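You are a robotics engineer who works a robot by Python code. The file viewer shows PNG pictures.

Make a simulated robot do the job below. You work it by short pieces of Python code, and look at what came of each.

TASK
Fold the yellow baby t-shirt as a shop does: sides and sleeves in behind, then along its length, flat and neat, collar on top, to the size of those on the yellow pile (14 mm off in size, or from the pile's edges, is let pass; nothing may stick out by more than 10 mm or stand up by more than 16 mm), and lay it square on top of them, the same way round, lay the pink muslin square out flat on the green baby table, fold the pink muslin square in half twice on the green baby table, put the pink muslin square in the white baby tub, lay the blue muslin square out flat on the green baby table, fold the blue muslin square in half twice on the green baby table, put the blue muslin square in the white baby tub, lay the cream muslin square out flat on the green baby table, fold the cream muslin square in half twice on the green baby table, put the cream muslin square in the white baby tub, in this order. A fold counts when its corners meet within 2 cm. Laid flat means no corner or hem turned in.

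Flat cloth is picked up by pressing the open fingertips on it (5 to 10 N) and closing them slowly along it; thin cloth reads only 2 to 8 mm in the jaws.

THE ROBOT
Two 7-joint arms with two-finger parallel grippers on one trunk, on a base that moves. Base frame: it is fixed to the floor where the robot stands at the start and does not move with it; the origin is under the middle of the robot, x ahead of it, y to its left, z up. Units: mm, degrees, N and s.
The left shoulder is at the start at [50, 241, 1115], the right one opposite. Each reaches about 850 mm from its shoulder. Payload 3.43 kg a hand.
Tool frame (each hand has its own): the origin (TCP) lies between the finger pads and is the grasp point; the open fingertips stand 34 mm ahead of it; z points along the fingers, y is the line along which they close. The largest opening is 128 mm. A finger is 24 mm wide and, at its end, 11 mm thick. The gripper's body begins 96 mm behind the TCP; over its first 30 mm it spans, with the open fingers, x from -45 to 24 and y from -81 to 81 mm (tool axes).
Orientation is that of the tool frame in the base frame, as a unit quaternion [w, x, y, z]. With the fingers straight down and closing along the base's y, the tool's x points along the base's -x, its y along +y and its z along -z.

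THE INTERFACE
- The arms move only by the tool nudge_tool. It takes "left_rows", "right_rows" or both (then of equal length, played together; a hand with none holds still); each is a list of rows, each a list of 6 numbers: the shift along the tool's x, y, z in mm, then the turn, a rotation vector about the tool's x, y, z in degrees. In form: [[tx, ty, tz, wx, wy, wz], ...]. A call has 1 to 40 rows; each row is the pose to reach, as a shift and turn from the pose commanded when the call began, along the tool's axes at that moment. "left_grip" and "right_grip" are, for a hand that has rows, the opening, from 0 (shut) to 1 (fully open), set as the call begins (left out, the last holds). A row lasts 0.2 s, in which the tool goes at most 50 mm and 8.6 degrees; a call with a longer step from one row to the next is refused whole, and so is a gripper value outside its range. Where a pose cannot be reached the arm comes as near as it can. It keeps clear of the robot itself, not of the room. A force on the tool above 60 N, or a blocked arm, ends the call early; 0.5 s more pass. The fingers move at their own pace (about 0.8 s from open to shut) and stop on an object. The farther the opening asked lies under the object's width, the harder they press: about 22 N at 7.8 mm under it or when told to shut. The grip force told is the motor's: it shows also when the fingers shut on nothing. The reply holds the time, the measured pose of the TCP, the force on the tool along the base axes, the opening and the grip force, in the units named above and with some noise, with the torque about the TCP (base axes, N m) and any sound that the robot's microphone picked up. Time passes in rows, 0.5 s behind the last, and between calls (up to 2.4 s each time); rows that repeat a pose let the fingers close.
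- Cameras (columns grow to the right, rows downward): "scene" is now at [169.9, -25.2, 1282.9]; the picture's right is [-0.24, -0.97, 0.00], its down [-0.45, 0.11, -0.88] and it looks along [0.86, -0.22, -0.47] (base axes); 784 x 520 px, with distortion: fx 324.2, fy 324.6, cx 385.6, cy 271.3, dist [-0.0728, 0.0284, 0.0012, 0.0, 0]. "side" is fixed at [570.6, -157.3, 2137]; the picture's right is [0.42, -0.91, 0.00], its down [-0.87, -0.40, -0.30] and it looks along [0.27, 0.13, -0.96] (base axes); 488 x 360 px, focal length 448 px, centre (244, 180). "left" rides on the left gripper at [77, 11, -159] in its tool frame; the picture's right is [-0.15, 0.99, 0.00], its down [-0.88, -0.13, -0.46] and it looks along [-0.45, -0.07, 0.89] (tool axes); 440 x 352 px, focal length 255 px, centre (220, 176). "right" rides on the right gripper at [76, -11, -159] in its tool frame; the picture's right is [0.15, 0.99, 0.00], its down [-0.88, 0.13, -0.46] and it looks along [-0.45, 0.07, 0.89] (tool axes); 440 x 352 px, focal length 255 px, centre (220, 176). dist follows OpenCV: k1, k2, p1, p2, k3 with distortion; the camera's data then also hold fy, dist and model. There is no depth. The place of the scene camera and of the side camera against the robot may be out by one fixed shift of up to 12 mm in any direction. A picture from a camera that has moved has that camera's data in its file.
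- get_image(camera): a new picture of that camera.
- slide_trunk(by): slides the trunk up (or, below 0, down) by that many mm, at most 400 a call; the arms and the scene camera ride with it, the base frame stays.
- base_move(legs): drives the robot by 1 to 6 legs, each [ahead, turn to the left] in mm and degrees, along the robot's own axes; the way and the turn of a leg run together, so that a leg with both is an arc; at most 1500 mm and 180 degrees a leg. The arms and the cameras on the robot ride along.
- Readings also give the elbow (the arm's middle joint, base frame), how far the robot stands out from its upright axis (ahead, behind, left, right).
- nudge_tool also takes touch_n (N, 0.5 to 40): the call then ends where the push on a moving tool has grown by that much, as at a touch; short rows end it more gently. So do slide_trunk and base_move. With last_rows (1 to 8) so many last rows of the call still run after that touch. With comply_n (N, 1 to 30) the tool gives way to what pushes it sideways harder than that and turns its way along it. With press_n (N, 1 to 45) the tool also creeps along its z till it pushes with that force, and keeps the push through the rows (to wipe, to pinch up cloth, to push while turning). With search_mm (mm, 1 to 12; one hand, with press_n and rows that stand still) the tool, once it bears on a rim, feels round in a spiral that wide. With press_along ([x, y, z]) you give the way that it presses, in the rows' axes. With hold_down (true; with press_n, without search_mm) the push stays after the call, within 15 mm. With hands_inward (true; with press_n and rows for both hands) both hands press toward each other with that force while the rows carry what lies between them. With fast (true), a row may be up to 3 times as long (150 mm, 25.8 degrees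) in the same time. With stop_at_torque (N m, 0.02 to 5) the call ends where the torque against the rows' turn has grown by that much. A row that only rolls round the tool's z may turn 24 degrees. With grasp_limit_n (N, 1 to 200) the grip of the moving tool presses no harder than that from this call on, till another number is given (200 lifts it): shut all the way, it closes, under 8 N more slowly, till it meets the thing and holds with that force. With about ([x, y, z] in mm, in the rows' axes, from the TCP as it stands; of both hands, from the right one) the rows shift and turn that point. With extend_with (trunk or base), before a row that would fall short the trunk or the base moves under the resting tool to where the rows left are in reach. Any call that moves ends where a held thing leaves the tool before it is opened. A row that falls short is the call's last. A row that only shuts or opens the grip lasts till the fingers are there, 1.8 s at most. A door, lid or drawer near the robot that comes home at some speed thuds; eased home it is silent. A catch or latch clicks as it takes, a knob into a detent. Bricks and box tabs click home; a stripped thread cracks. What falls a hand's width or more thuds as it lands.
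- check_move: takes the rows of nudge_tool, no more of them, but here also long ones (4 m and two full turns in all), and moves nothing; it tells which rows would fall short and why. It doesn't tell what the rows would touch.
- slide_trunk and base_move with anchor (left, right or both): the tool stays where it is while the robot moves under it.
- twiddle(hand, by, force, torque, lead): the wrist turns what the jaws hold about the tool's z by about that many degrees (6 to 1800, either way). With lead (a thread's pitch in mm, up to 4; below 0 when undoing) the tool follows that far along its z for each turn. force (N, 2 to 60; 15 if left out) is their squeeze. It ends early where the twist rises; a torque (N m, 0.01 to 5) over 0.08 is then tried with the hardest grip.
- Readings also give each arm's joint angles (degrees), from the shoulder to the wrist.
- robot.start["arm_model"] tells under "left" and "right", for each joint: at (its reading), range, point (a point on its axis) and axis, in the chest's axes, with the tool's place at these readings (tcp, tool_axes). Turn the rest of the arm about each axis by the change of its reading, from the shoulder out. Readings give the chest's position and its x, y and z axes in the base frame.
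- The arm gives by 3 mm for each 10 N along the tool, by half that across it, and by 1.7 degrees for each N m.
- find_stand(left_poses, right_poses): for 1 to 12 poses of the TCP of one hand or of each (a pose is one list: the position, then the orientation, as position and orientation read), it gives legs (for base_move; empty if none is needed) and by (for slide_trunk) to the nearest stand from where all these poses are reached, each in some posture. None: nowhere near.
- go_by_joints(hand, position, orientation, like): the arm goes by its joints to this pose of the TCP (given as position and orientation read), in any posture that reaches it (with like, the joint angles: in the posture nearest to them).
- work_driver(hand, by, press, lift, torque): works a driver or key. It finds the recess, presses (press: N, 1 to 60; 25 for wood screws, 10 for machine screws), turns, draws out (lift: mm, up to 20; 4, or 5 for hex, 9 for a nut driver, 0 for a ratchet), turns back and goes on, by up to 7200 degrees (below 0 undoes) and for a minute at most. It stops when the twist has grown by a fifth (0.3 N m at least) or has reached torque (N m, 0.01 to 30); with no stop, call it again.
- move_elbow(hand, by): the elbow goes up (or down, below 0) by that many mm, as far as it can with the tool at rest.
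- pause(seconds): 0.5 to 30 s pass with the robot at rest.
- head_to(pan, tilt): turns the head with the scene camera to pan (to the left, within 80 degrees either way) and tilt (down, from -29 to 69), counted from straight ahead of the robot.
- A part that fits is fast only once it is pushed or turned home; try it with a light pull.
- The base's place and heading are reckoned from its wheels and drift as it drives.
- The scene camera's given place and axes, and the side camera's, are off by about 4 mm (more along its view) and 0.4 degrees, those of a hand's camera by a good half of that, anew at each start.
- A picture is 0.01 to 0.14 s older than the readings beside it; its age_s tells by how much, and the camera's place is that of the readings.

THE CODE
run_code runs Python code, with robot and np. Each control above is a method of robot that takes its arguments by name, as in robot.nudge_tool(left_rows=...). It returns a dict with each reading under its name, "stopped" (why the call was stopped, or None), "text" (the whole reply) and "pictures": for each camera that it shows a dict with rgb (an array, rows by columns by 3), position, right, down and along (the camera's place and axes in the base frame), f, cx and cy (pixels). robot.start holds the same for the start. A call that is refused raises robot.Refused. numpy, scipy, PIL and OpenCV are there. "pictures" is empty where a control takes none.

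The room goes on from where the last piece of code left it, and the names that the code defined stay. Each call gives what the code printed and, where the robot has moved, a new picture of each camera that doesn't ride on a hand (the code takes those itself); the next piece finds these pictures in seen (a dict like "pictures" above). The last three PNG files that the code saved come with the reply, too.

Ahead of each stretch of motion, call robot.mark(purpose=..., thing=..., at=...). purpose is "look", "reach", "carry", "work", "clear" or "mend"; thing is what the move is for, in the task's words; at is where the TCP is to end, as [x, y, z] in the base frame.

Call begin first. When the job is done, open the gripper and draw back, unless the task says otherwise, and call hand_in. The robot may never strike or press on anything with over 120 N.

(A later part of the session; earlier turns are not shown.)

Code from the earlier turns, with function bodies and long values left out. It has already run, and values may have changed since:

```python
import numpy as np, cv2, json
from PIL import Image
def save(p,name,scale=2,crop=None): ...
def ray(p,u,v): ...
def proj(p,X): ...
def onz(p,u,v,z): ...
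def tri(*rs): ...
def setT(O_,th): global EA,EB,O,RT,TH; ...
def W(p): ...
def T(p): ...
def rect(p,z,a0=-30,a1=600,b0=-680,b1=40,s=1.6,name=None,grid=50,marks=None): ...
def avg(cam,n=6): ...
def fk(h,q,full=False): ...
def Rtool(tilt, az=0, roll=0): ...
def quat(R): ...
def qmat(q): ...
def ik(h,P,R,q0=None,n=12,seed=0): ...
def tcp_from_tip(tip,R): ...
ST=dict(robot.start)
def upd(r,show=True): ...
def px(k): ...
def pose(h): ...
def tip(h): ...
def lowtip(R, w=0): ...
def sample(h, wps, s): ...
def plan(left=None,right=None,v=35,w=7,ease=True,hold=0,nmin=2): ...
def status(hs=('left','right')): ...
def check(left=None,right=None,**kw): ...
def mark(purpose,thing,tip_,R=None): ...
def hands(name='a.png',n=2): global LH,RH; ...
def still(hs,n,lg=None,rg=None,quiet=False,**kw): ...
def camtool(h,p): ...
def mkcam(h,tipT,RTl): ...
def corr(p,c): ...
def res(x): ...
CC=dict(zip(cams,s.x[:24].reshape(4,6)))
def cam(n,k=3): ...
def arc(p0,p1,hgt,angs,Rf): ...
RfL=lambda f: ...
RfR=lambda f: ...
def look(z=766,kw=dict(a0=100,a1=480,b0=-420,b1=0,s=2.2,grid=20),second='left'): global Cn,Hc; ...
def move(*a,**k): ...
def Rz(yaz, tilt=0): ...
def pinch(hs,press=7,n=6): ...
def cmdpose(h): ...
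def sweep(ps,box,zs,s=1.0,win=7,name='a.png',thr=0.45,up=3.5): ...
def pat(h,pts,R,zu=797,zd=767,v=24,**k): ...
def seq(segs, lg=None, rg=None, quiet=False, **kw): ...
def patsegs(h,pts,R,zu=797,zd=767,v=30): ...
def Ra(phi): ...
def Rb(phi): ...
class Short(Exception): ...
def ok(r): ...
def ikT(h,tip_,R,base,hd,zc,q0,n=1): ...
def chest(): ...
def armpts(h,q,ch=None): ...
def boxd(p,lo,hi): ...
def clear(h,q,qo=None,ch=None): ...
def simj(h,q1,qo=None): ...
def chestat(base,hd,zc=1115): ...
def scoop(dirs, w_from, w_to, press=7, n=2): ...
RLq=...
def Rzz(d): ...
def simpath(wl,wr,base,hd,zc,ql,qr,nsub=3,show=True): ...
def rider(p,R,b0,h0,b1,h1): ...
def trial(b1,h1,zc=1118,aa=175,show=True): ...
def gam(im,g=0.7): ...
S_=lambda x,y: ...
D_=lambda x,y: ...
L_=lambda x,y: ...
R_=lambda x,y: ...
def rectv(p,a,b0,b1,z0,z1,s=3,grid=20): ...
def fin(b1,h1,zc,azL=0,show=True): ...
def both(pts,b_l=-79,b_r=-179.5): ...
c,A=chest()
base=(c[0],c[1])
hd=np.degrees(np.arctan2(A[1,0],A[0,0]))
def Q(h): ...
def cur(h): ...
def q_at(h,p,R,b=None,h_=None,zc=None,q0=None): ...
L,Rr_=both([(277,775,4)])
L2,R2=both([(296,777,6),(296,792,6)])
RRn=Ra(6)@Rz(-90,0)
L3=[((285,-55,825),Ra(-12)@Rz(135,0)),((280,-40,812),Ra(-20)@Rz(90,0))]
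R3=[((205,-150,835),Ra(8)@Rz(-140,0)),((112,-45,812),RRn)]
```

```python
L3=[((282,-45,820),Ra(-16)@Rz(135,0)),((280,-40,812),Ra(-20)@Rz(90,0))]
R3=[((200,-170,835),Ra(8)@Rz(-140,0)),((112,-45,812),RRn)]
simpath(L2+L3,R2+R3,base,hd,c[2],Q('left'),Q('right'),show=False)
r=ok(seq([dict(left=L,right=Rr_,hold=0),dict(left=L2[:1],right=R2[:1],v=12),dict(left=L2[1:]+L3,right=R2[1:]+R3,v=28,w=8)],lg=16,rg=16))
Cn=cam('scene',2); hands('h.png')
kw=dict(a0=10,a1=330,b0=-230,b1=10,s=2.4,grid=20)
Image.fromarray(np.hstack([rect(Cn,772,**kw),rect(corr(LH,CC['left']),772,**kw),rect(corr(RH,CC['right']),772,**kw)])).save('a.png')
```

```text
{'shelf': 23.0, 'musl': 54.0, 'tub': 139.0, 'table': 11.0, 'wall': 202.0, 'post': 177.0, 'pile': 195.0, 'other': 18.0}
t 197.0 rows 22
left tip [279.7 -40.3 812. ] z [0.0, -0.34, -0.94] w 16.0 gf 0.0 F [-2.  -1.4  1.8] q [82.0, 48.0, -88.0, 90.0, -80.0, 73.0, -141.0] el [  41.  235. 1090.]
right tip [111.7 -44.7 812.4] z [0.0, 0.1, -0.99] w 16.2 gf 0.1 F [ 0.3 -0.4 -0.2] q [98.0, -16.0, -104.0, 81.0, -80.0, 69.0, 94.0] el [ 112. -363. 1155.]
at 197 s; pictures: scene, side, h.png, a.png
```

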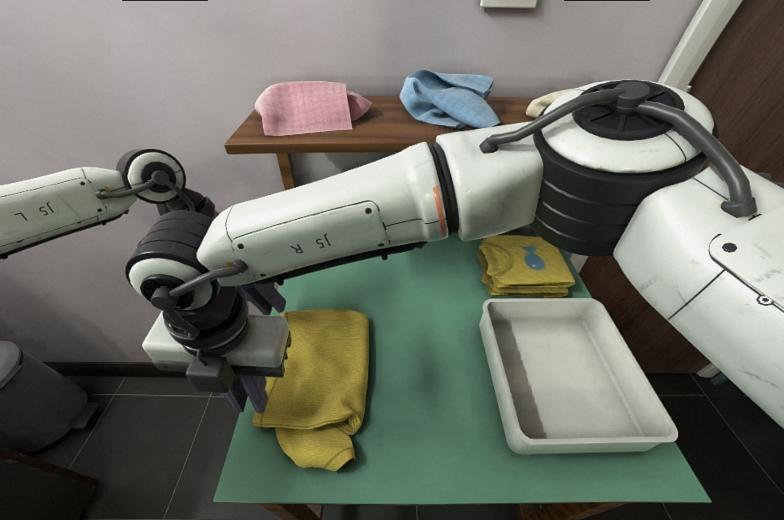

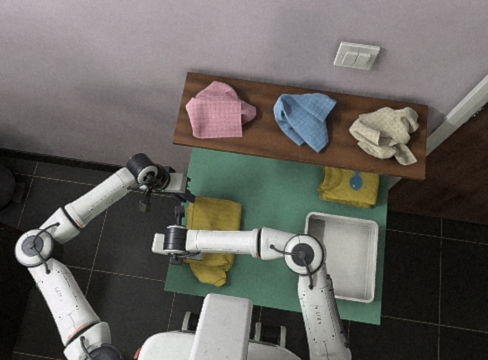

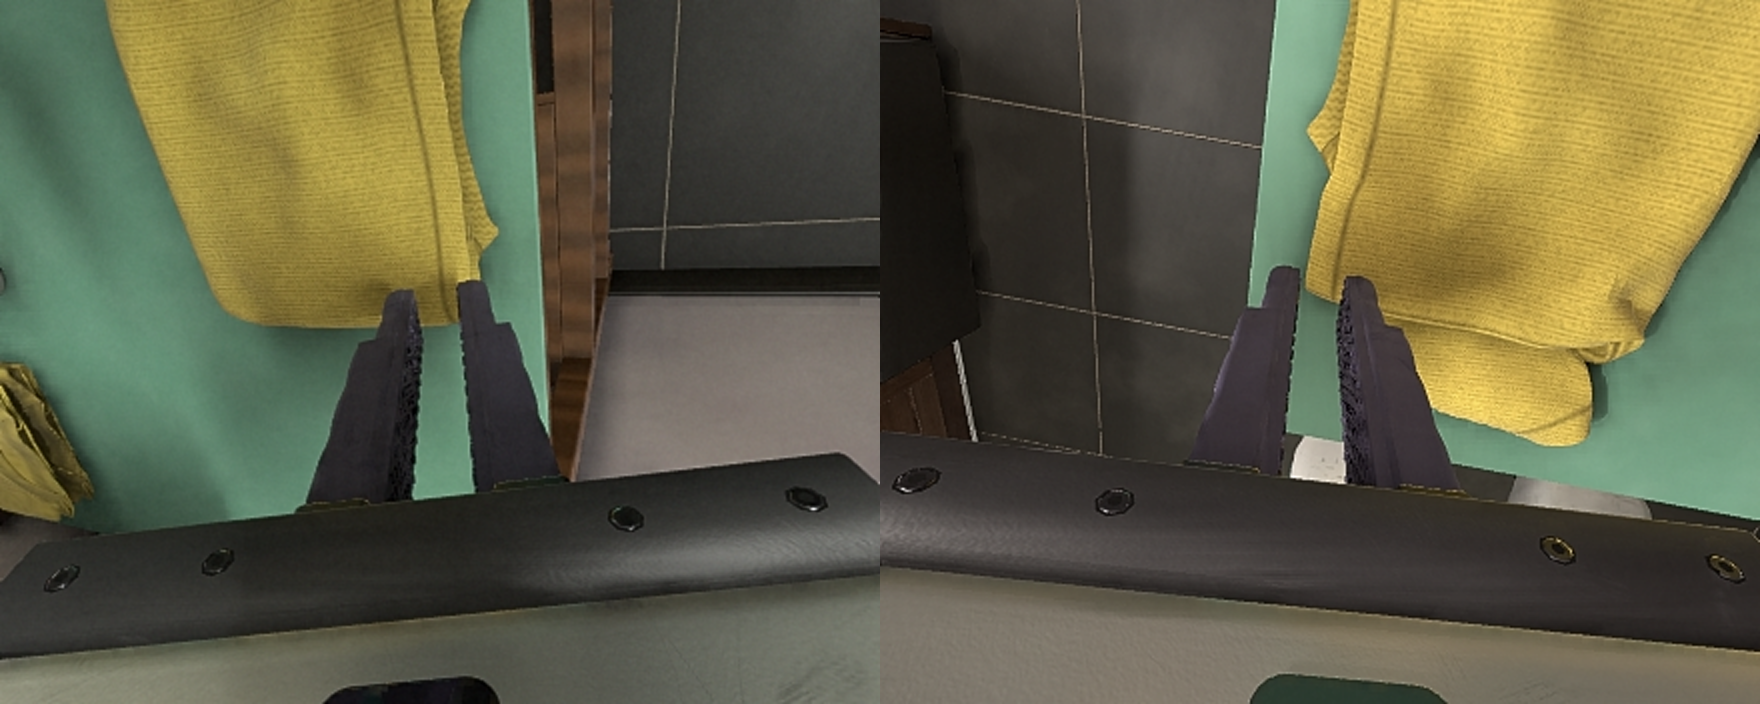

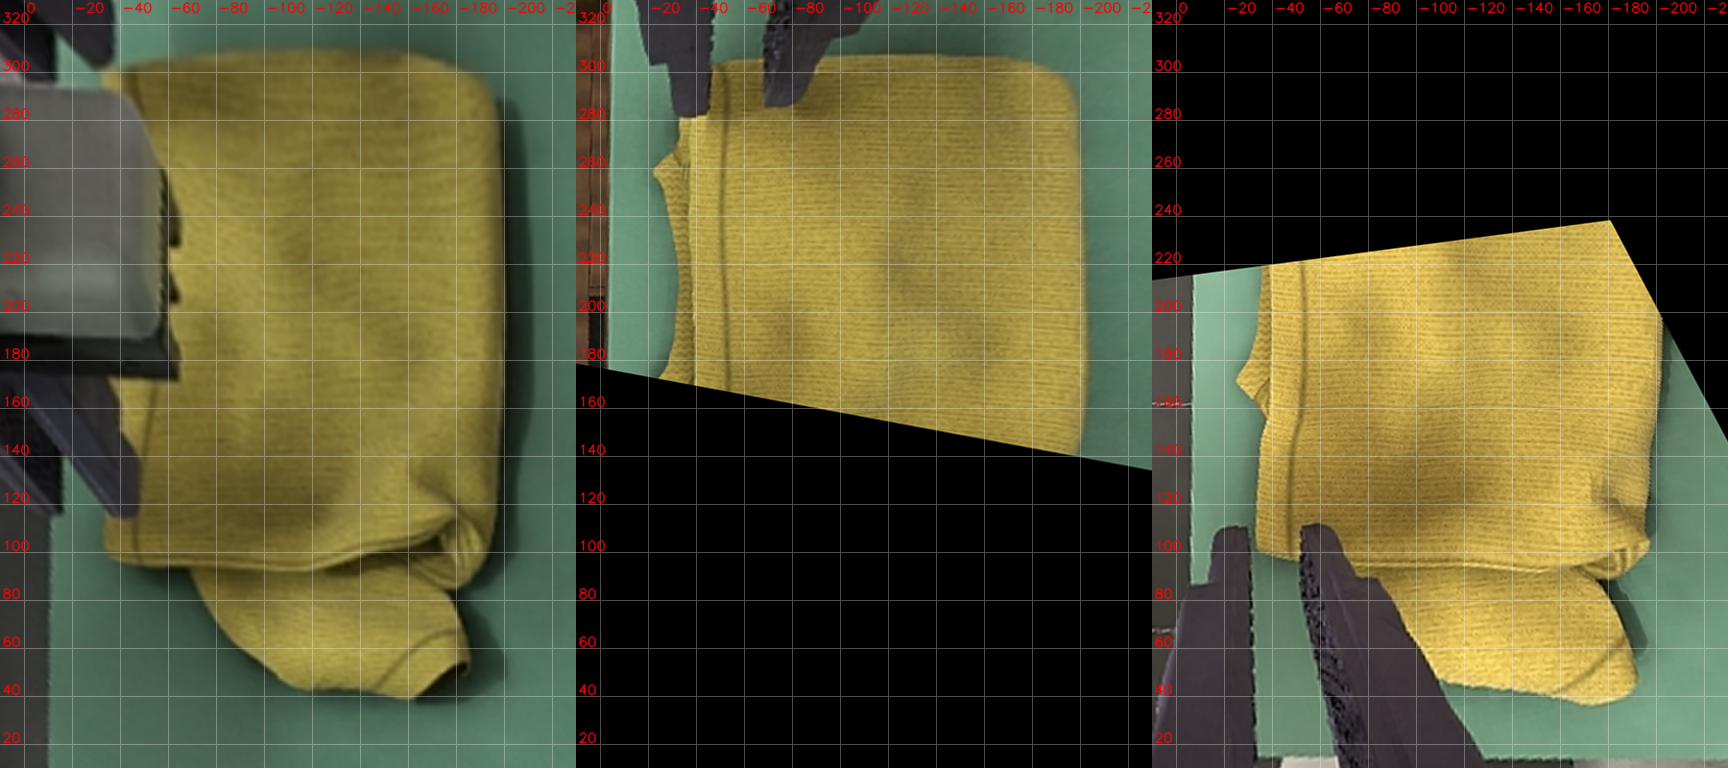

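```python
RRn=Ra(5)@Rz(-90,0)
mark('mend','yellow baby t-shirt',(113,-41,764),RRn)
r=ok(move(right=[((113,-41,790),RRn),((113,-41,768),RRn)],rg=26,v=16))
pinch(['right'],press=7,n=4)
RRn2=Ra(14)@Rb(-8)@Rz(-90,0); RLf=Ra(-4)@Rb(2)@Rz(90,0)
Lw=[((284,-39,800),Ra(-10)@Rb(2)@Rz(90,0)),((286,-39,771),RLf)]; Rw=[((113,-42,772),RRn2),((113,-42,772),RRn2)]
simpath([cur('left')]+Lw,[cur('right')]+Rw,base,hd,c[2],Q('left'),Q('right'),show=False)
if ST['right_width']>0.8:
    mark('mend','yellow baby t-shirt',(286,-39,768),RLf)
    r=ok(move(Lw,Rw,lg=22,v=16,w=6))
hands('h.png')
```

```text
["right joints allow a turn about the tool's z of: [40.0, -260.0]"]
right tip [112.6 -40.9 767.7] z [-0.0, 0.08, -1.0] w 26.2 gf 0.0 F [-0.1  0.8  0.7] q [91.0, -18.0, -106.0, 77.0, -86.0, 69.0, 94.0] el [ 111. -353. 1117.]
['left_mean force: [0.21, 0.12, 1.67]', 'right_mean force: [-0.04, 0.81, 2.96]']
['left_mean force: [0.18, 0.16, 1.68]', 'right_mean force: [0.01, -1.03, 6.57]']
t 201.0
right tip [113.  -41.  763.7] z [0.0, 0.08, -1.0] w 1.8 gf 21.7 F [-0.3 -1.5  6.4] q [90.0, -18.0, -107.0, 76.0, -86.0, 69.0, 94.0] el [ 110. -352. 1115.]
closing took 1.8000000000000114
{'shelf': 24.0, 'musl': 52.0, 'tub': 182.0, 'table': 0.0, 'wall': 226.0, 'post': 201.0, 'pile': 297.0, 'other': 1.0}
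["left joints allow a turn about the tool's z of: [40.0, -300.0]", "right joints allow a turn about the tool's z of: [90.0, -250.0]"]
left tip [285.8 -39.2 771. ] z [0.04, -0.07, -1.0] w 22.0 gf 0.0 F [1.  0.6 2.1] q [85.0, 39.0, -97.0, 89.0, -93.0, 76.0, -129.0] el [  74.  197. 1093.]
right tip [113.5 -41.6 771.7] z [-0.14, 0.24, -0.96] w 1.8 gf 22.1 F [-0.1 -0.3  1.2] q [86.0, -9.0, -102.0, 79.0, -82.0, 64.0, 84.0] el [ 124. -398. 1095.]
at 203 s; pictures: scene, side, h.png
```

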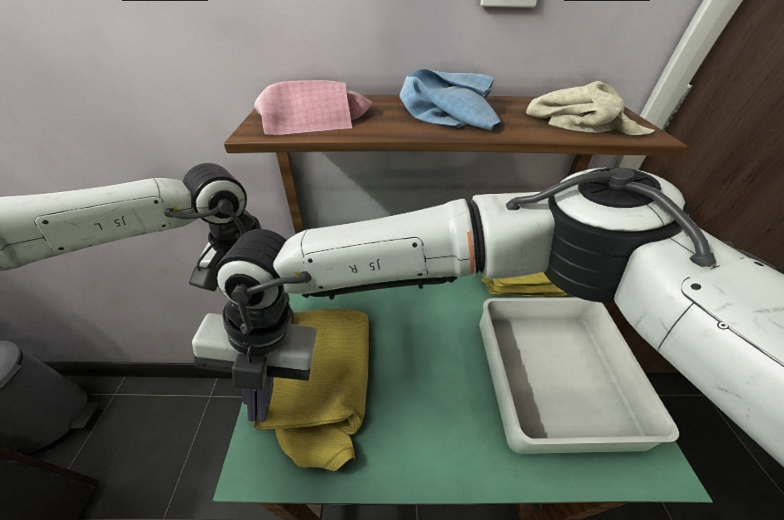

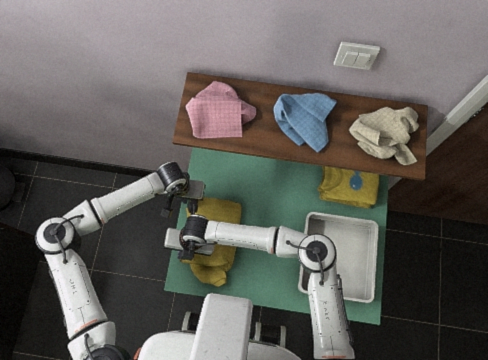

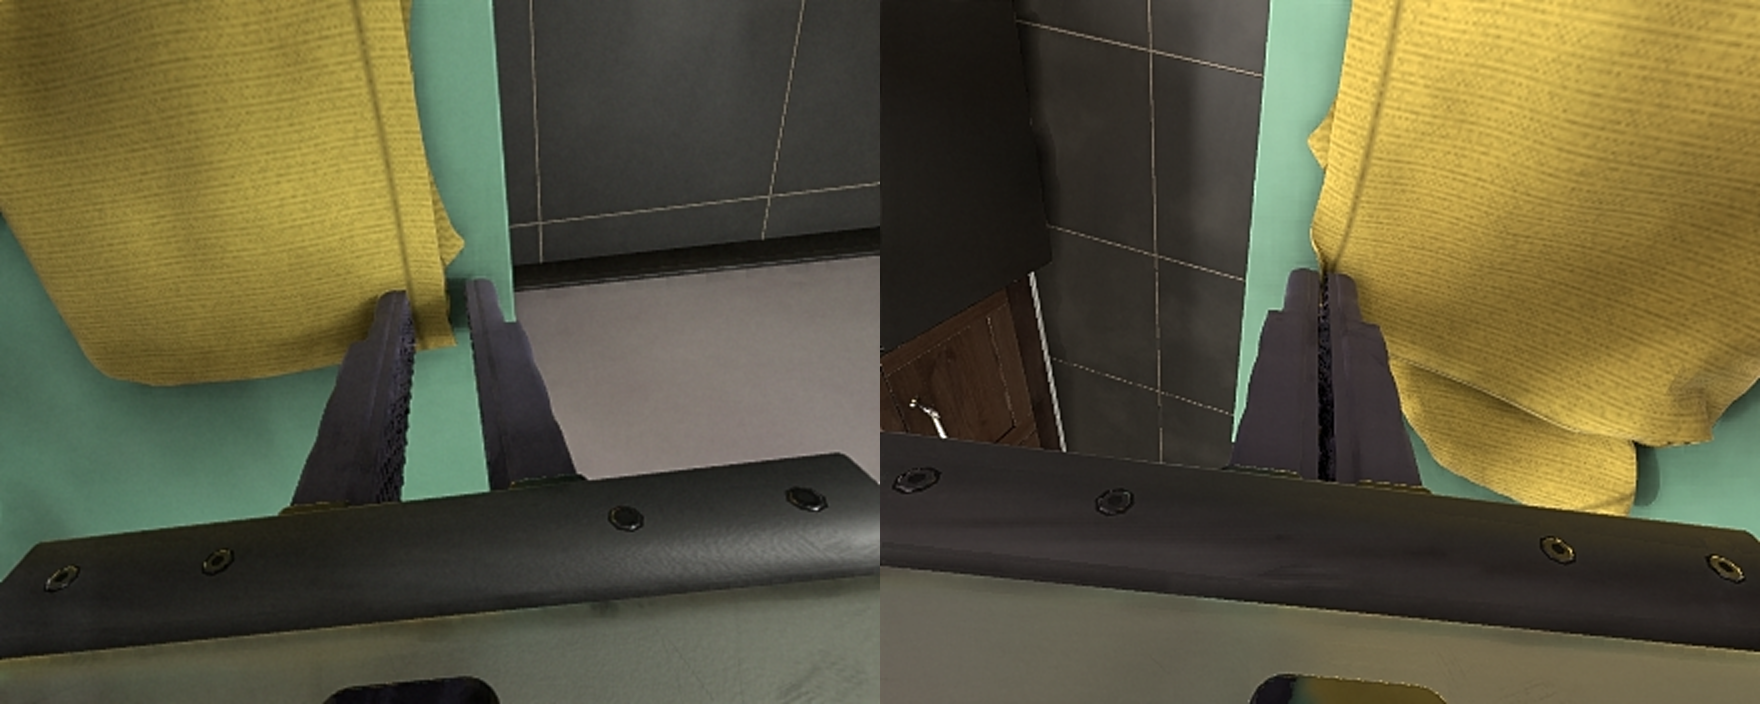

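```python
def safe(wl,wr,lim=dict(shelf=8,other=8,tub=5,wall=10,post=10,musl=5),show=False):
    import io,contextlib
    c_,A_=chest(); b_=(c_[0],c_[1]); h_=np.degrees(np.arctan2(A_[1,0],A_[0,0]))
    if wl is None: wl=[cur('left')]*len(wr)
    if wr is None: wr=[cur('right')]*len(wl)
    buf=io.StringIO()
    with contextlib.redirect_stdout(buf): simpath([cur('left')]+wl,[cur('right')]+wr,b_,h_,c_[2],Q('left'),Q('right'),show=True)
    txt=buf.getvalue().strip().split('\n'); w=eval(txt[-1]); print('\n'.join(txt) if show else w)
    now={k:min(clear('left',Q('left'))[k],clear('right',Q('right'))[k]) for k in lim}
    bad=[k for k in lim if w[k]<min(lim[k],now[k]-1)]
    if bad: print('\n'.join(txt)); raise Short('clearance '+str(bad))
pinch(['left'],press=5,n=4)
Lw=[((286,-60,800),Ra(-6)@Rb(2)@Rz(90,0)),((286,-90,828),Ra(-6)@Rb(2)@Rz(90,0))]
Rw=[((113,-61,800),Ra(10)@Rb(6)@Rz(-90,0)),((113,-91,828),Ra(8)@Rb(12)@Rz(-90,0))]
safe(Lw,Rw)
if ST['left_width']>0.8:
    mark('mend','yellow baby t-shirt',(200,-362,775),RLf)
    r=ok(move(Lw,Rw,v=22,w=7))
hands('h.png')
```

```text
['left_mean force: [1.48, 0.68, 1.62]', 'right_mean force: [-0.09, -0.27, 1.25]']
['left_mean force: [1.48, -1.01, 4.98]', 'right_mean force: [-0.07, -0.26, 1.21]']
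t 208.4
left tip [286.1 -39.8 767.2] z [0.04, -0.07, -1.0] w 1.8 gf 21.6 F [ 1.2 -1.1  5.2] q [84.0, 39.0, -97.0, 89.0, -93.0, 75.0, -129.0] el [  75.  196. 1091.]
closing took 2.0
{'shelf': 22.0, 'musl': 48.0, 'tub': 182.0, 'table': 3.0, 'wall': 226.0, 'post': 201.0, 'pile': 298.0, 'other': 0.0}
["left joints allow a turn about the tool's z of: [40.0, -300.0]", "right joints allow a turn about the tool's z of: [60.0, -280.0]"]
left tip [286.3 -90.  827.5] z [0.04, -0.1, -0.99] w 1.8 gf 21.8 F [ 0.2 -0.2 -0.9] q [89.0, 34.0, -93.0, 89.0, -89.0, 81.0, -125.0] el [  91.  173. 1114.]
right tip [113.4 -90.7 828.1] z [0.21, 0.14, -0.97] w 1.8 gf 21.7 F [1.  0.5 0.3] q [103.0, -7.0, -105.0, 102.0, -95.0, 68.0, 112.0] el [ 120. -407. 1181.]
at 210 s; pictures: scene, side, h.png
```

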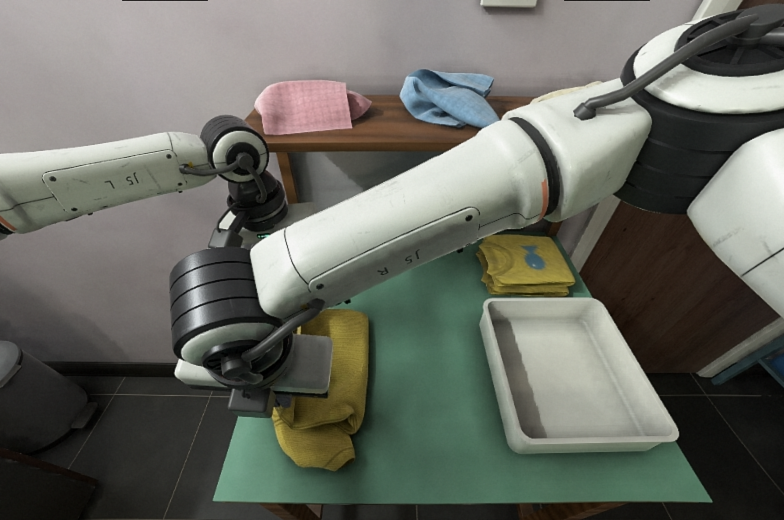

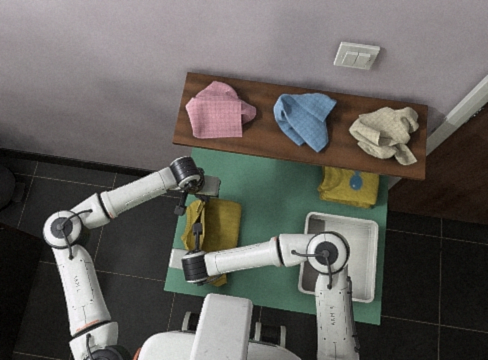

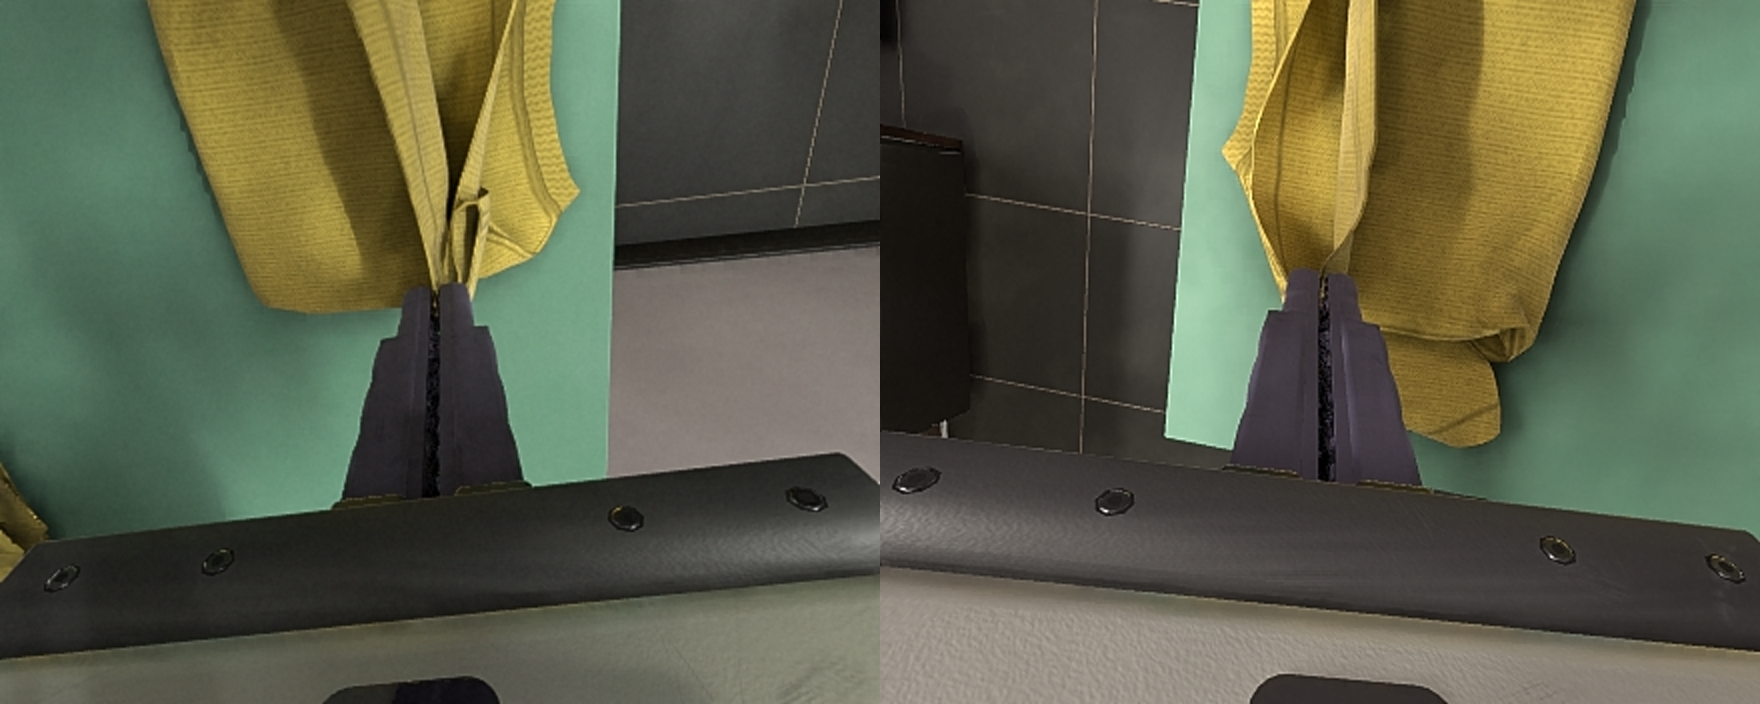

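```python
P=[(-150,885,-6,4),(-215,905,-10,-2),(-290,868,-15,-8),(-345,812,-19,-13),(-366,776,-20,-15)]
Lw=[((286,b,z),Ra(l)@Rb(2)@Rz(90,0)) for b,z,l,rr in P]
Rw=[((113,b,z),Ra(rr)@Rb(14)@Rz(-90,0)) for b,z,l,rr in P]
safe(Lw,Rw); check(Lw,Rw,v=25)
```

```text
{'shelf': 21.0, 'musl': 46.0, 'tub': 6.0, 'table': 6.0, 'wall': 226.0, 'post': 201.0, 'pile': 65.0, 'other': 23.0}
17 rows: every row is in reach
at 210 s; pictures: scene, side
```

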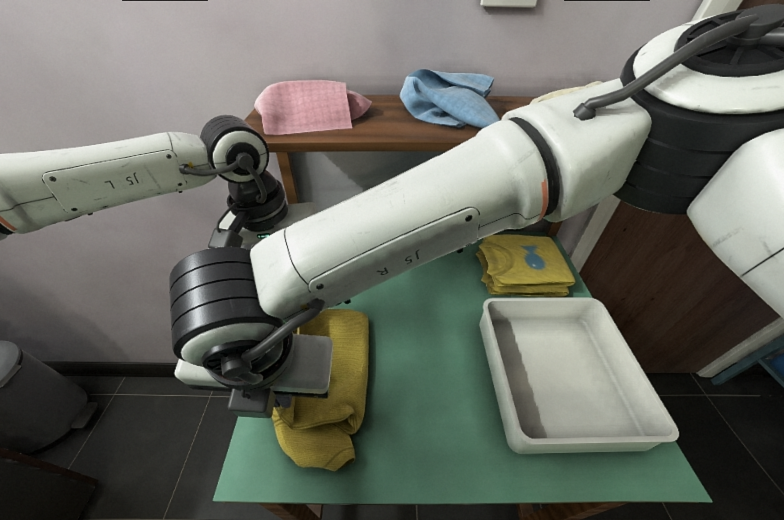

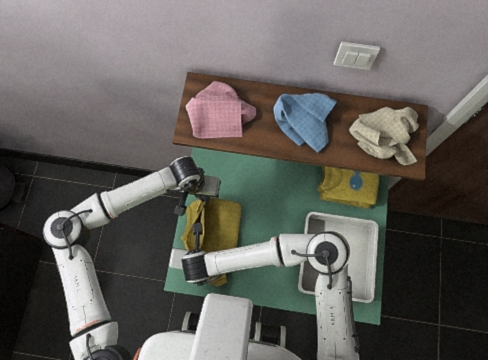

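```python
r=ok(move(Lw,Rw,v=25))
hands('h.png'); Cn=cam('scene',2); save(Cn,'s.png',3,(220,260,540,500))
```

```text
["left joints allow a turn about the tool's z of: [50.0, -290.0]", "right joints allow a turn about the tool's z of: [80.0, -280.0]"]
left tip [ 285.6 -365.   773.7] z [0.03, -0.34, -0.94] w 1.8 gf 21.8 F [-0.4 -0.2  1.3] q [80.0, -2.0, -91.0, 61.0, -91.0, 66.0, -118.0] el [ 126.  -15. 1060.]
right tip [ 114.2 -365.9  774.9] z [0.24, -0.25, -0.94] w 1.6 gf 22.0 F [-0.2  0.1  0.9] q [105.0, 19.0, -123.0, 130.0, -106.0, 78.0, 110.0] el [ 113. -549. 1183.]
at 214 s; pictures: scene, side, h.png, s.png
```

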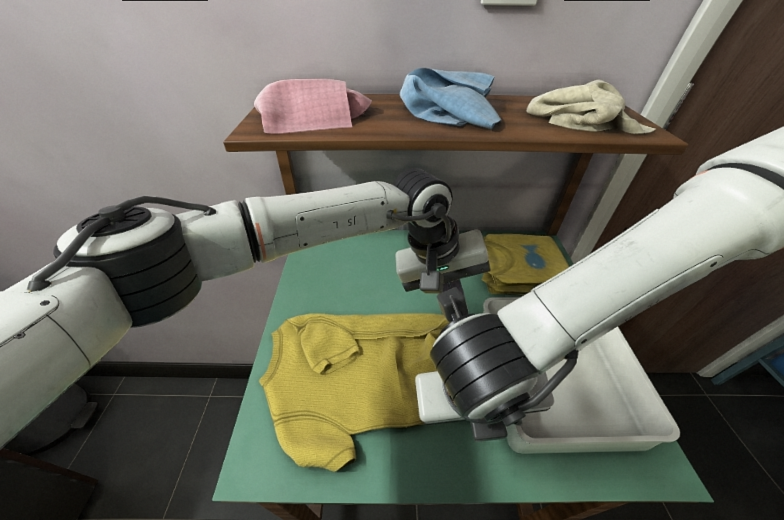

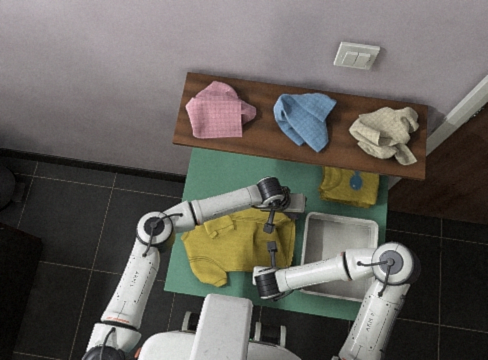

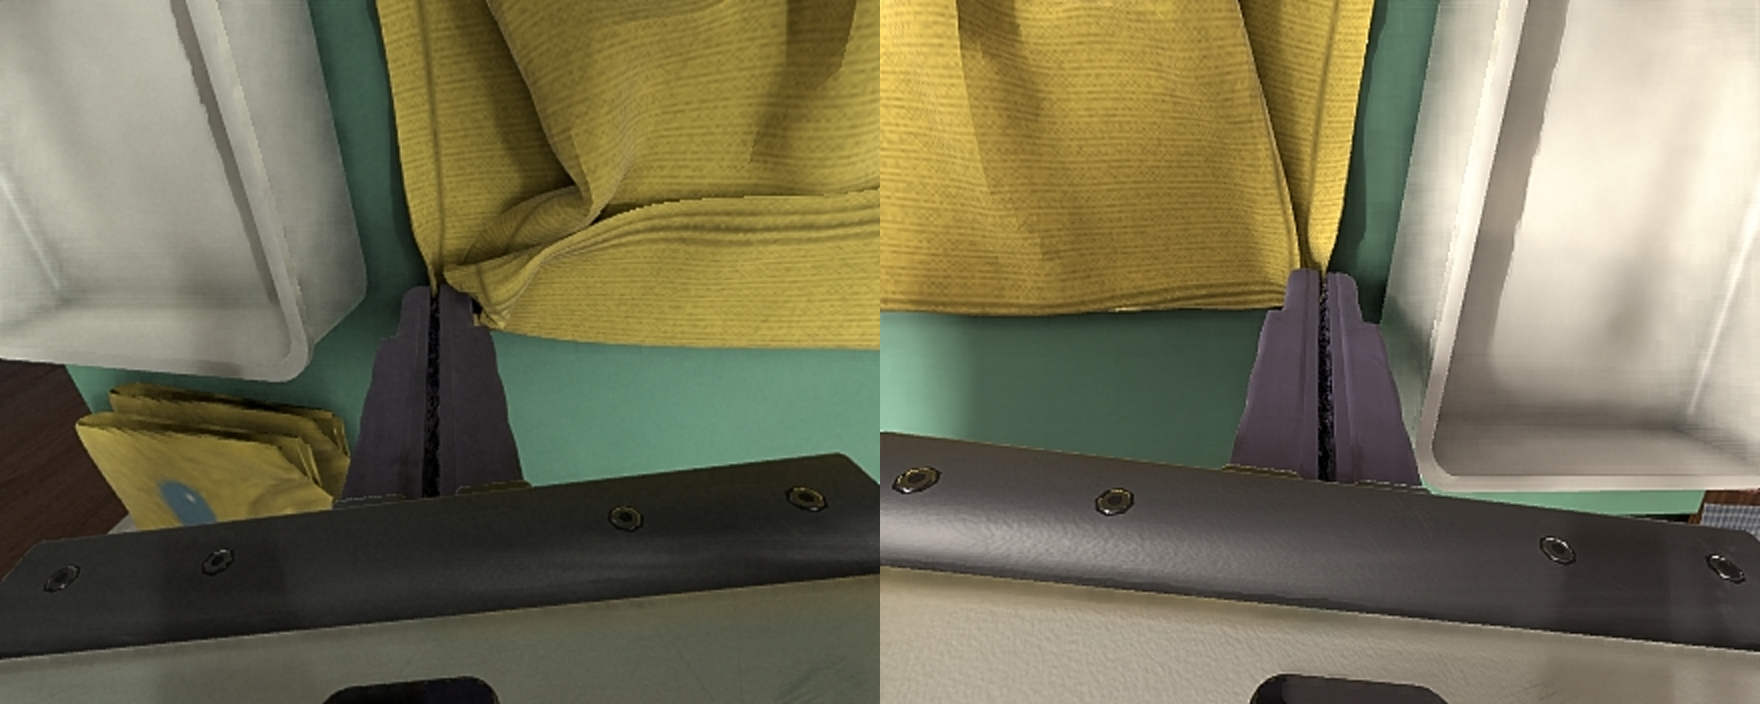

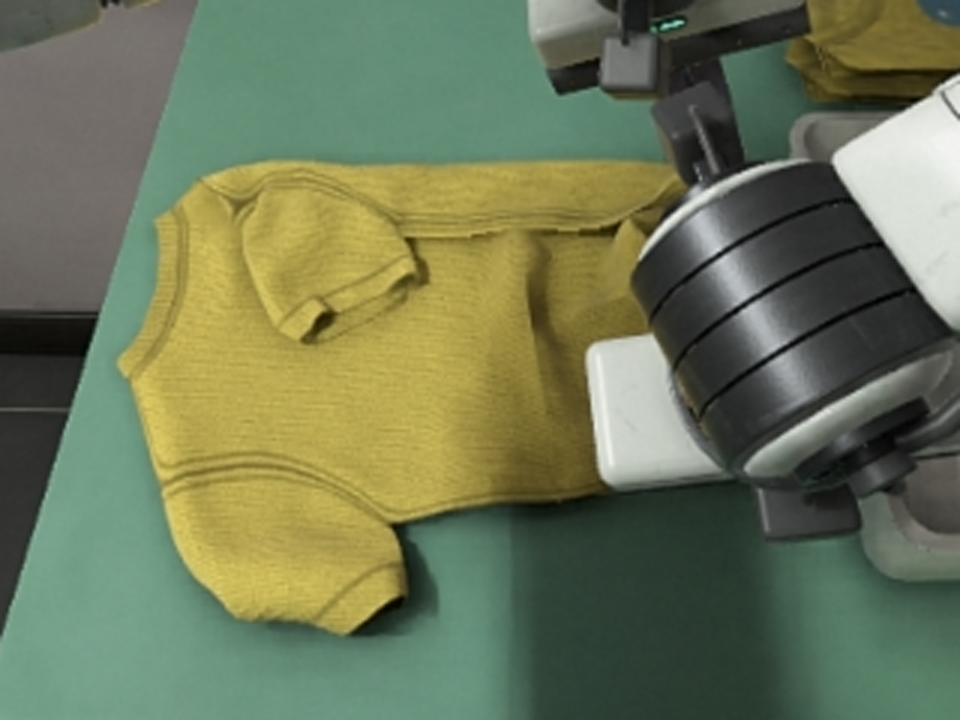

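```python
RLe=Ra(-20)@Rb(2)@Rz(90,0); RRe=Ra(-15)@Rb(14)@Rz(-90,0)
mark('clear','yellow baby t-shirt',(200,-360,830),RLe)
La=[((286,-366,771),RLe)]; Rw0=[((114,-366,771),RRe)]
Lb_=[((286,-372,772),RLe)]; Rw1=[((114,-372,772),RRe)]
Lc_=[((286,-368,795),RLe),((262,-290,830),Ra(-12)@Rz(100,0))]; Rw2=[((114,-368,795),RRe),((95,-385,880),Ra(10)@Rb(5)@Rz(-60,0))]
safe(La+Lb_+Lc_,Rw0+Rw1+Rw2,lim=dict(shelf=8,other=8,tub=-1))
r=ok(seq([dict(left=La,right=Rw0),dict(left=Lb_,right=Rw1,v=10),dict(left=Lc_,right=Rw2,v=28,w=8)],lg=14,rg=14))
Cn=cam('scene',2); hands('h.png')
kw=dict(a0=10,a1=330,b0=-410,b1=0,s=2.2,grid=20)
Image.fromarray(np.hstack([rect(Cn,767,**kw),rect(corr(LH,CC['left']),767,**kw)])).save('a.png')
```

```text
{'shelf': 23.0, 'musl': 51.0, 'tub': 0.0, 'table': 1.0, 'wall': 225.0, 'post': 277.0, 'pile': 61.0, 'other': 19.0}
t 217.6 rows 14
left tip [ 262.4 -290.5  830.6] z [0.0, -0.21, -0.98] w 14.0 gf 0.0 F [-0.9 -0.7  1.3] q [88.0, 8.0, -92.0, 76.0, -87.0, 77.0, -102.0] el [ 132.   36. 1107.]
right tip [  94.8 -384.   880.7] z [0.09, 0.17, -0.98] w 13.6 gf 0.2 F [-0.  -0.4  0.5] q [120.0, 56.0, -115.0, 138.0, -82.0, 68.0, 48.0] el [ -13. -713. 1202.]
at 218 s; pictures: scene, side, h.png, a.png
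```

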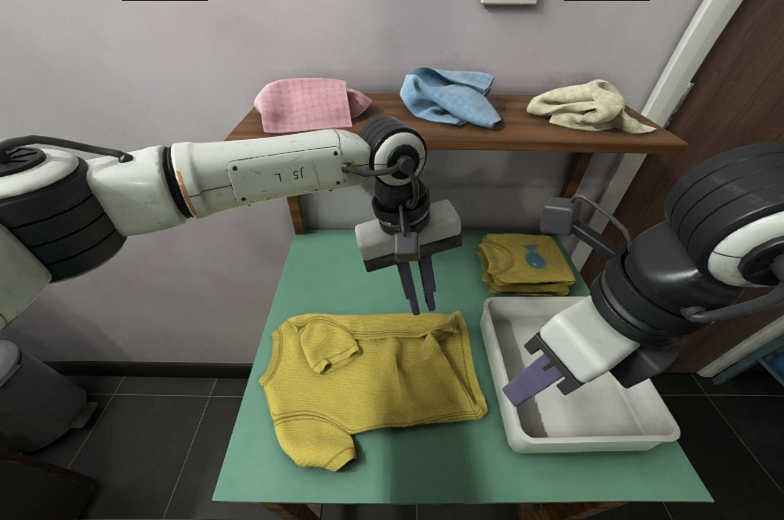

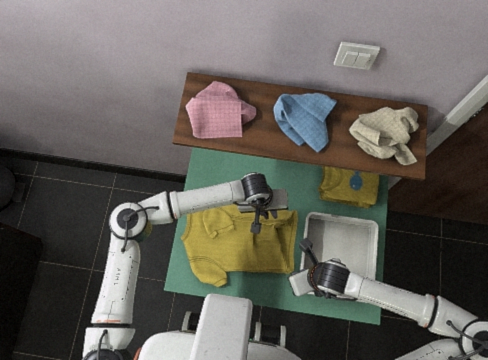

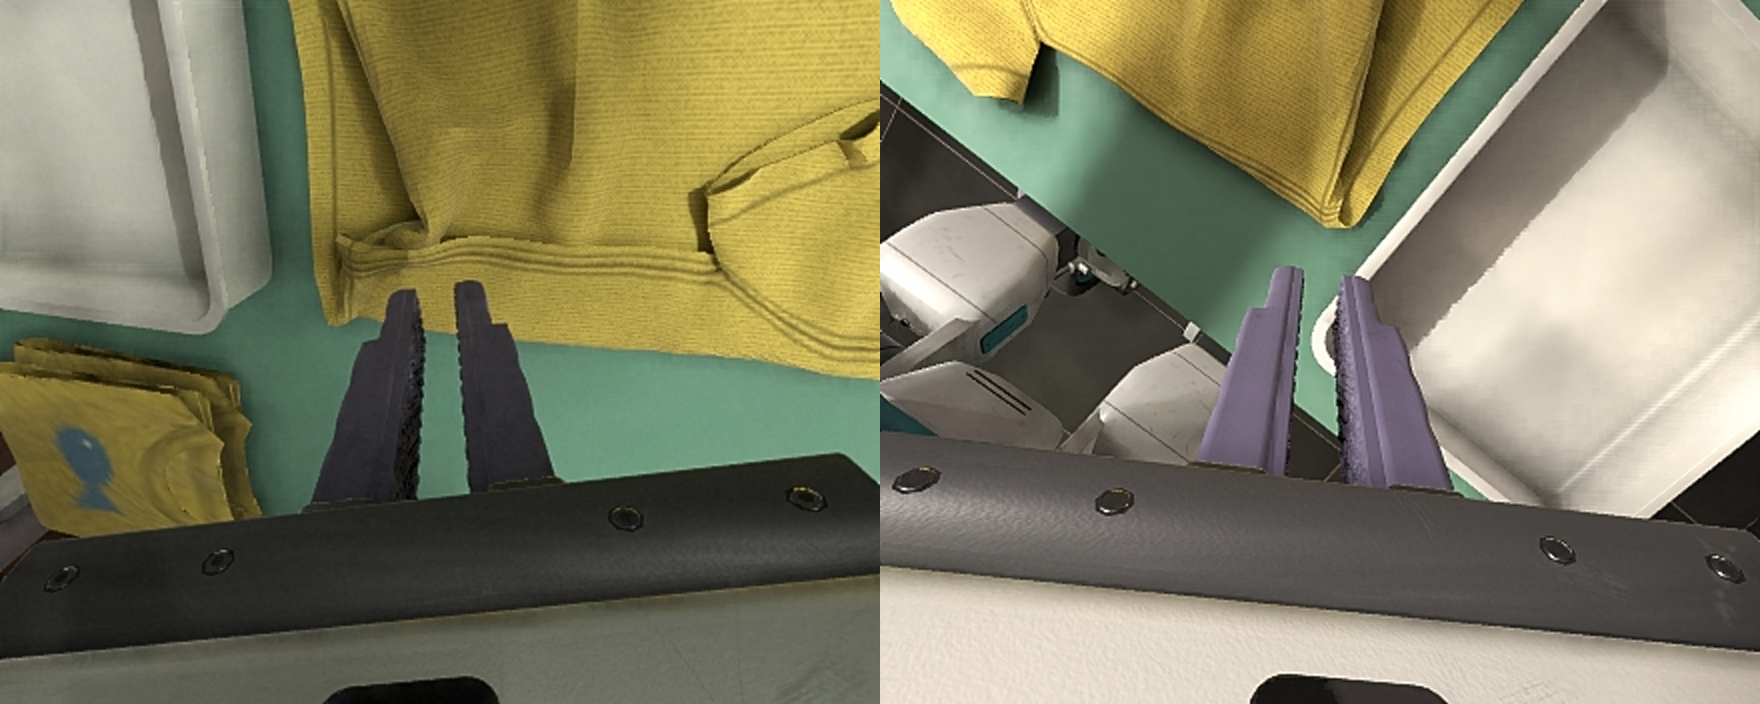

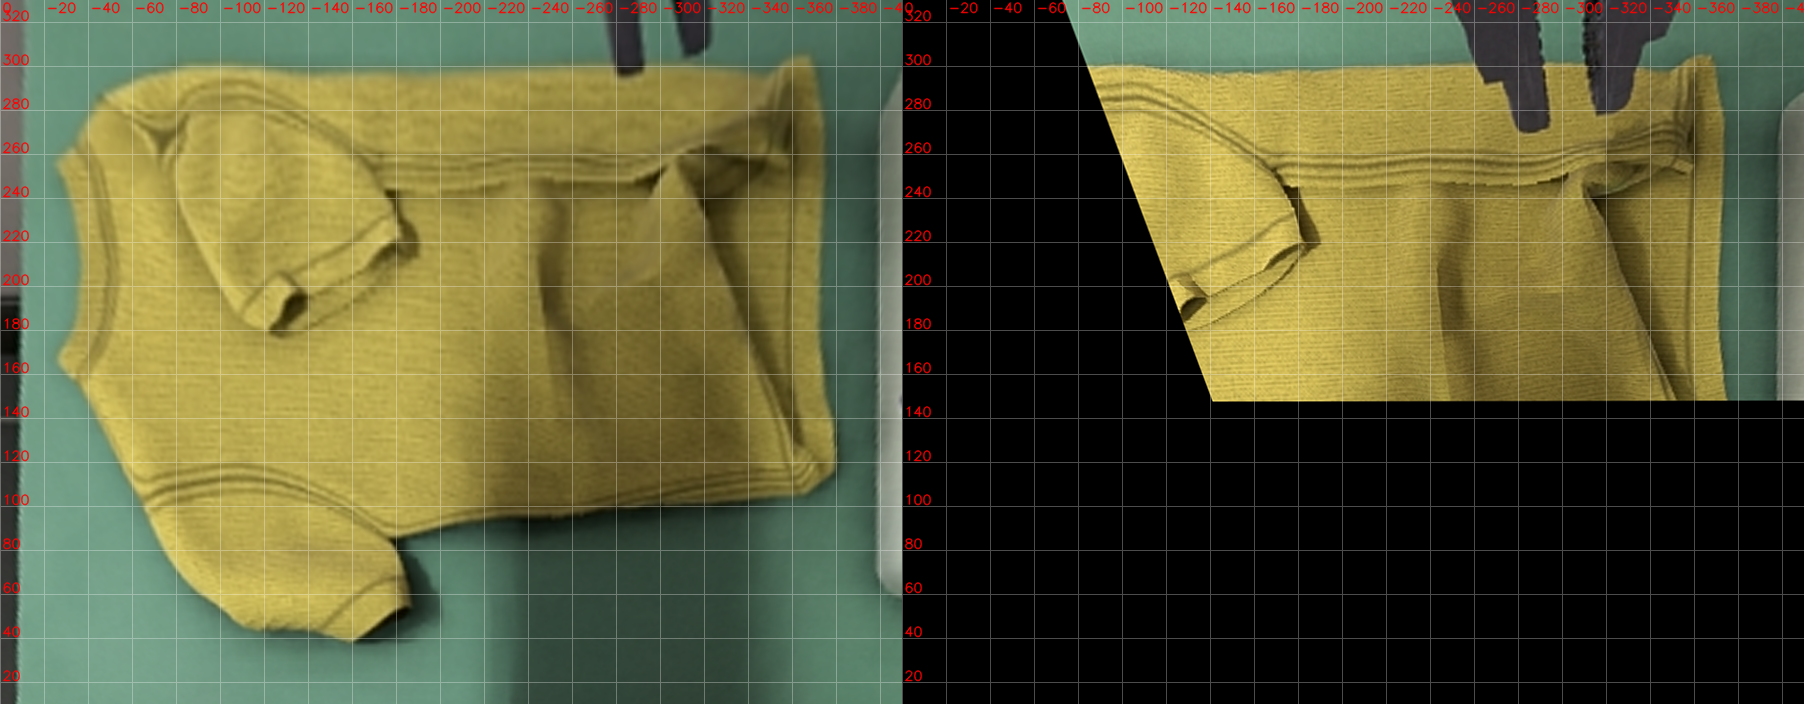

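```python
Cn=cam('scene',4); Lc=cam('left',4); Rc=cam('right',4)
a=cv2.resize(gam(Lc['rgb'][0:180,130:310]),None,fx=5,fy=5,interpolation=cv2.INTER_CUBIC)
b=cv2.resize(gam(Cn['rgb'][305:425,380:500]),None,fx=7.5,fy=7.5,interpolation=cv2.INTER_CUBIC)
Image.fromarray(np.hstack([a,b])).save('h.png')
save(gam(Rc['rgb']),'s.png',5,(150,0,350,130))
Z=sweep([Lc,Cn],(140,320,-385,-200),np.arange(760,806,1.5),name='a.png',up=4.5)
```

```text
at 218 s; pictures: h.png, s.png, a.png
```

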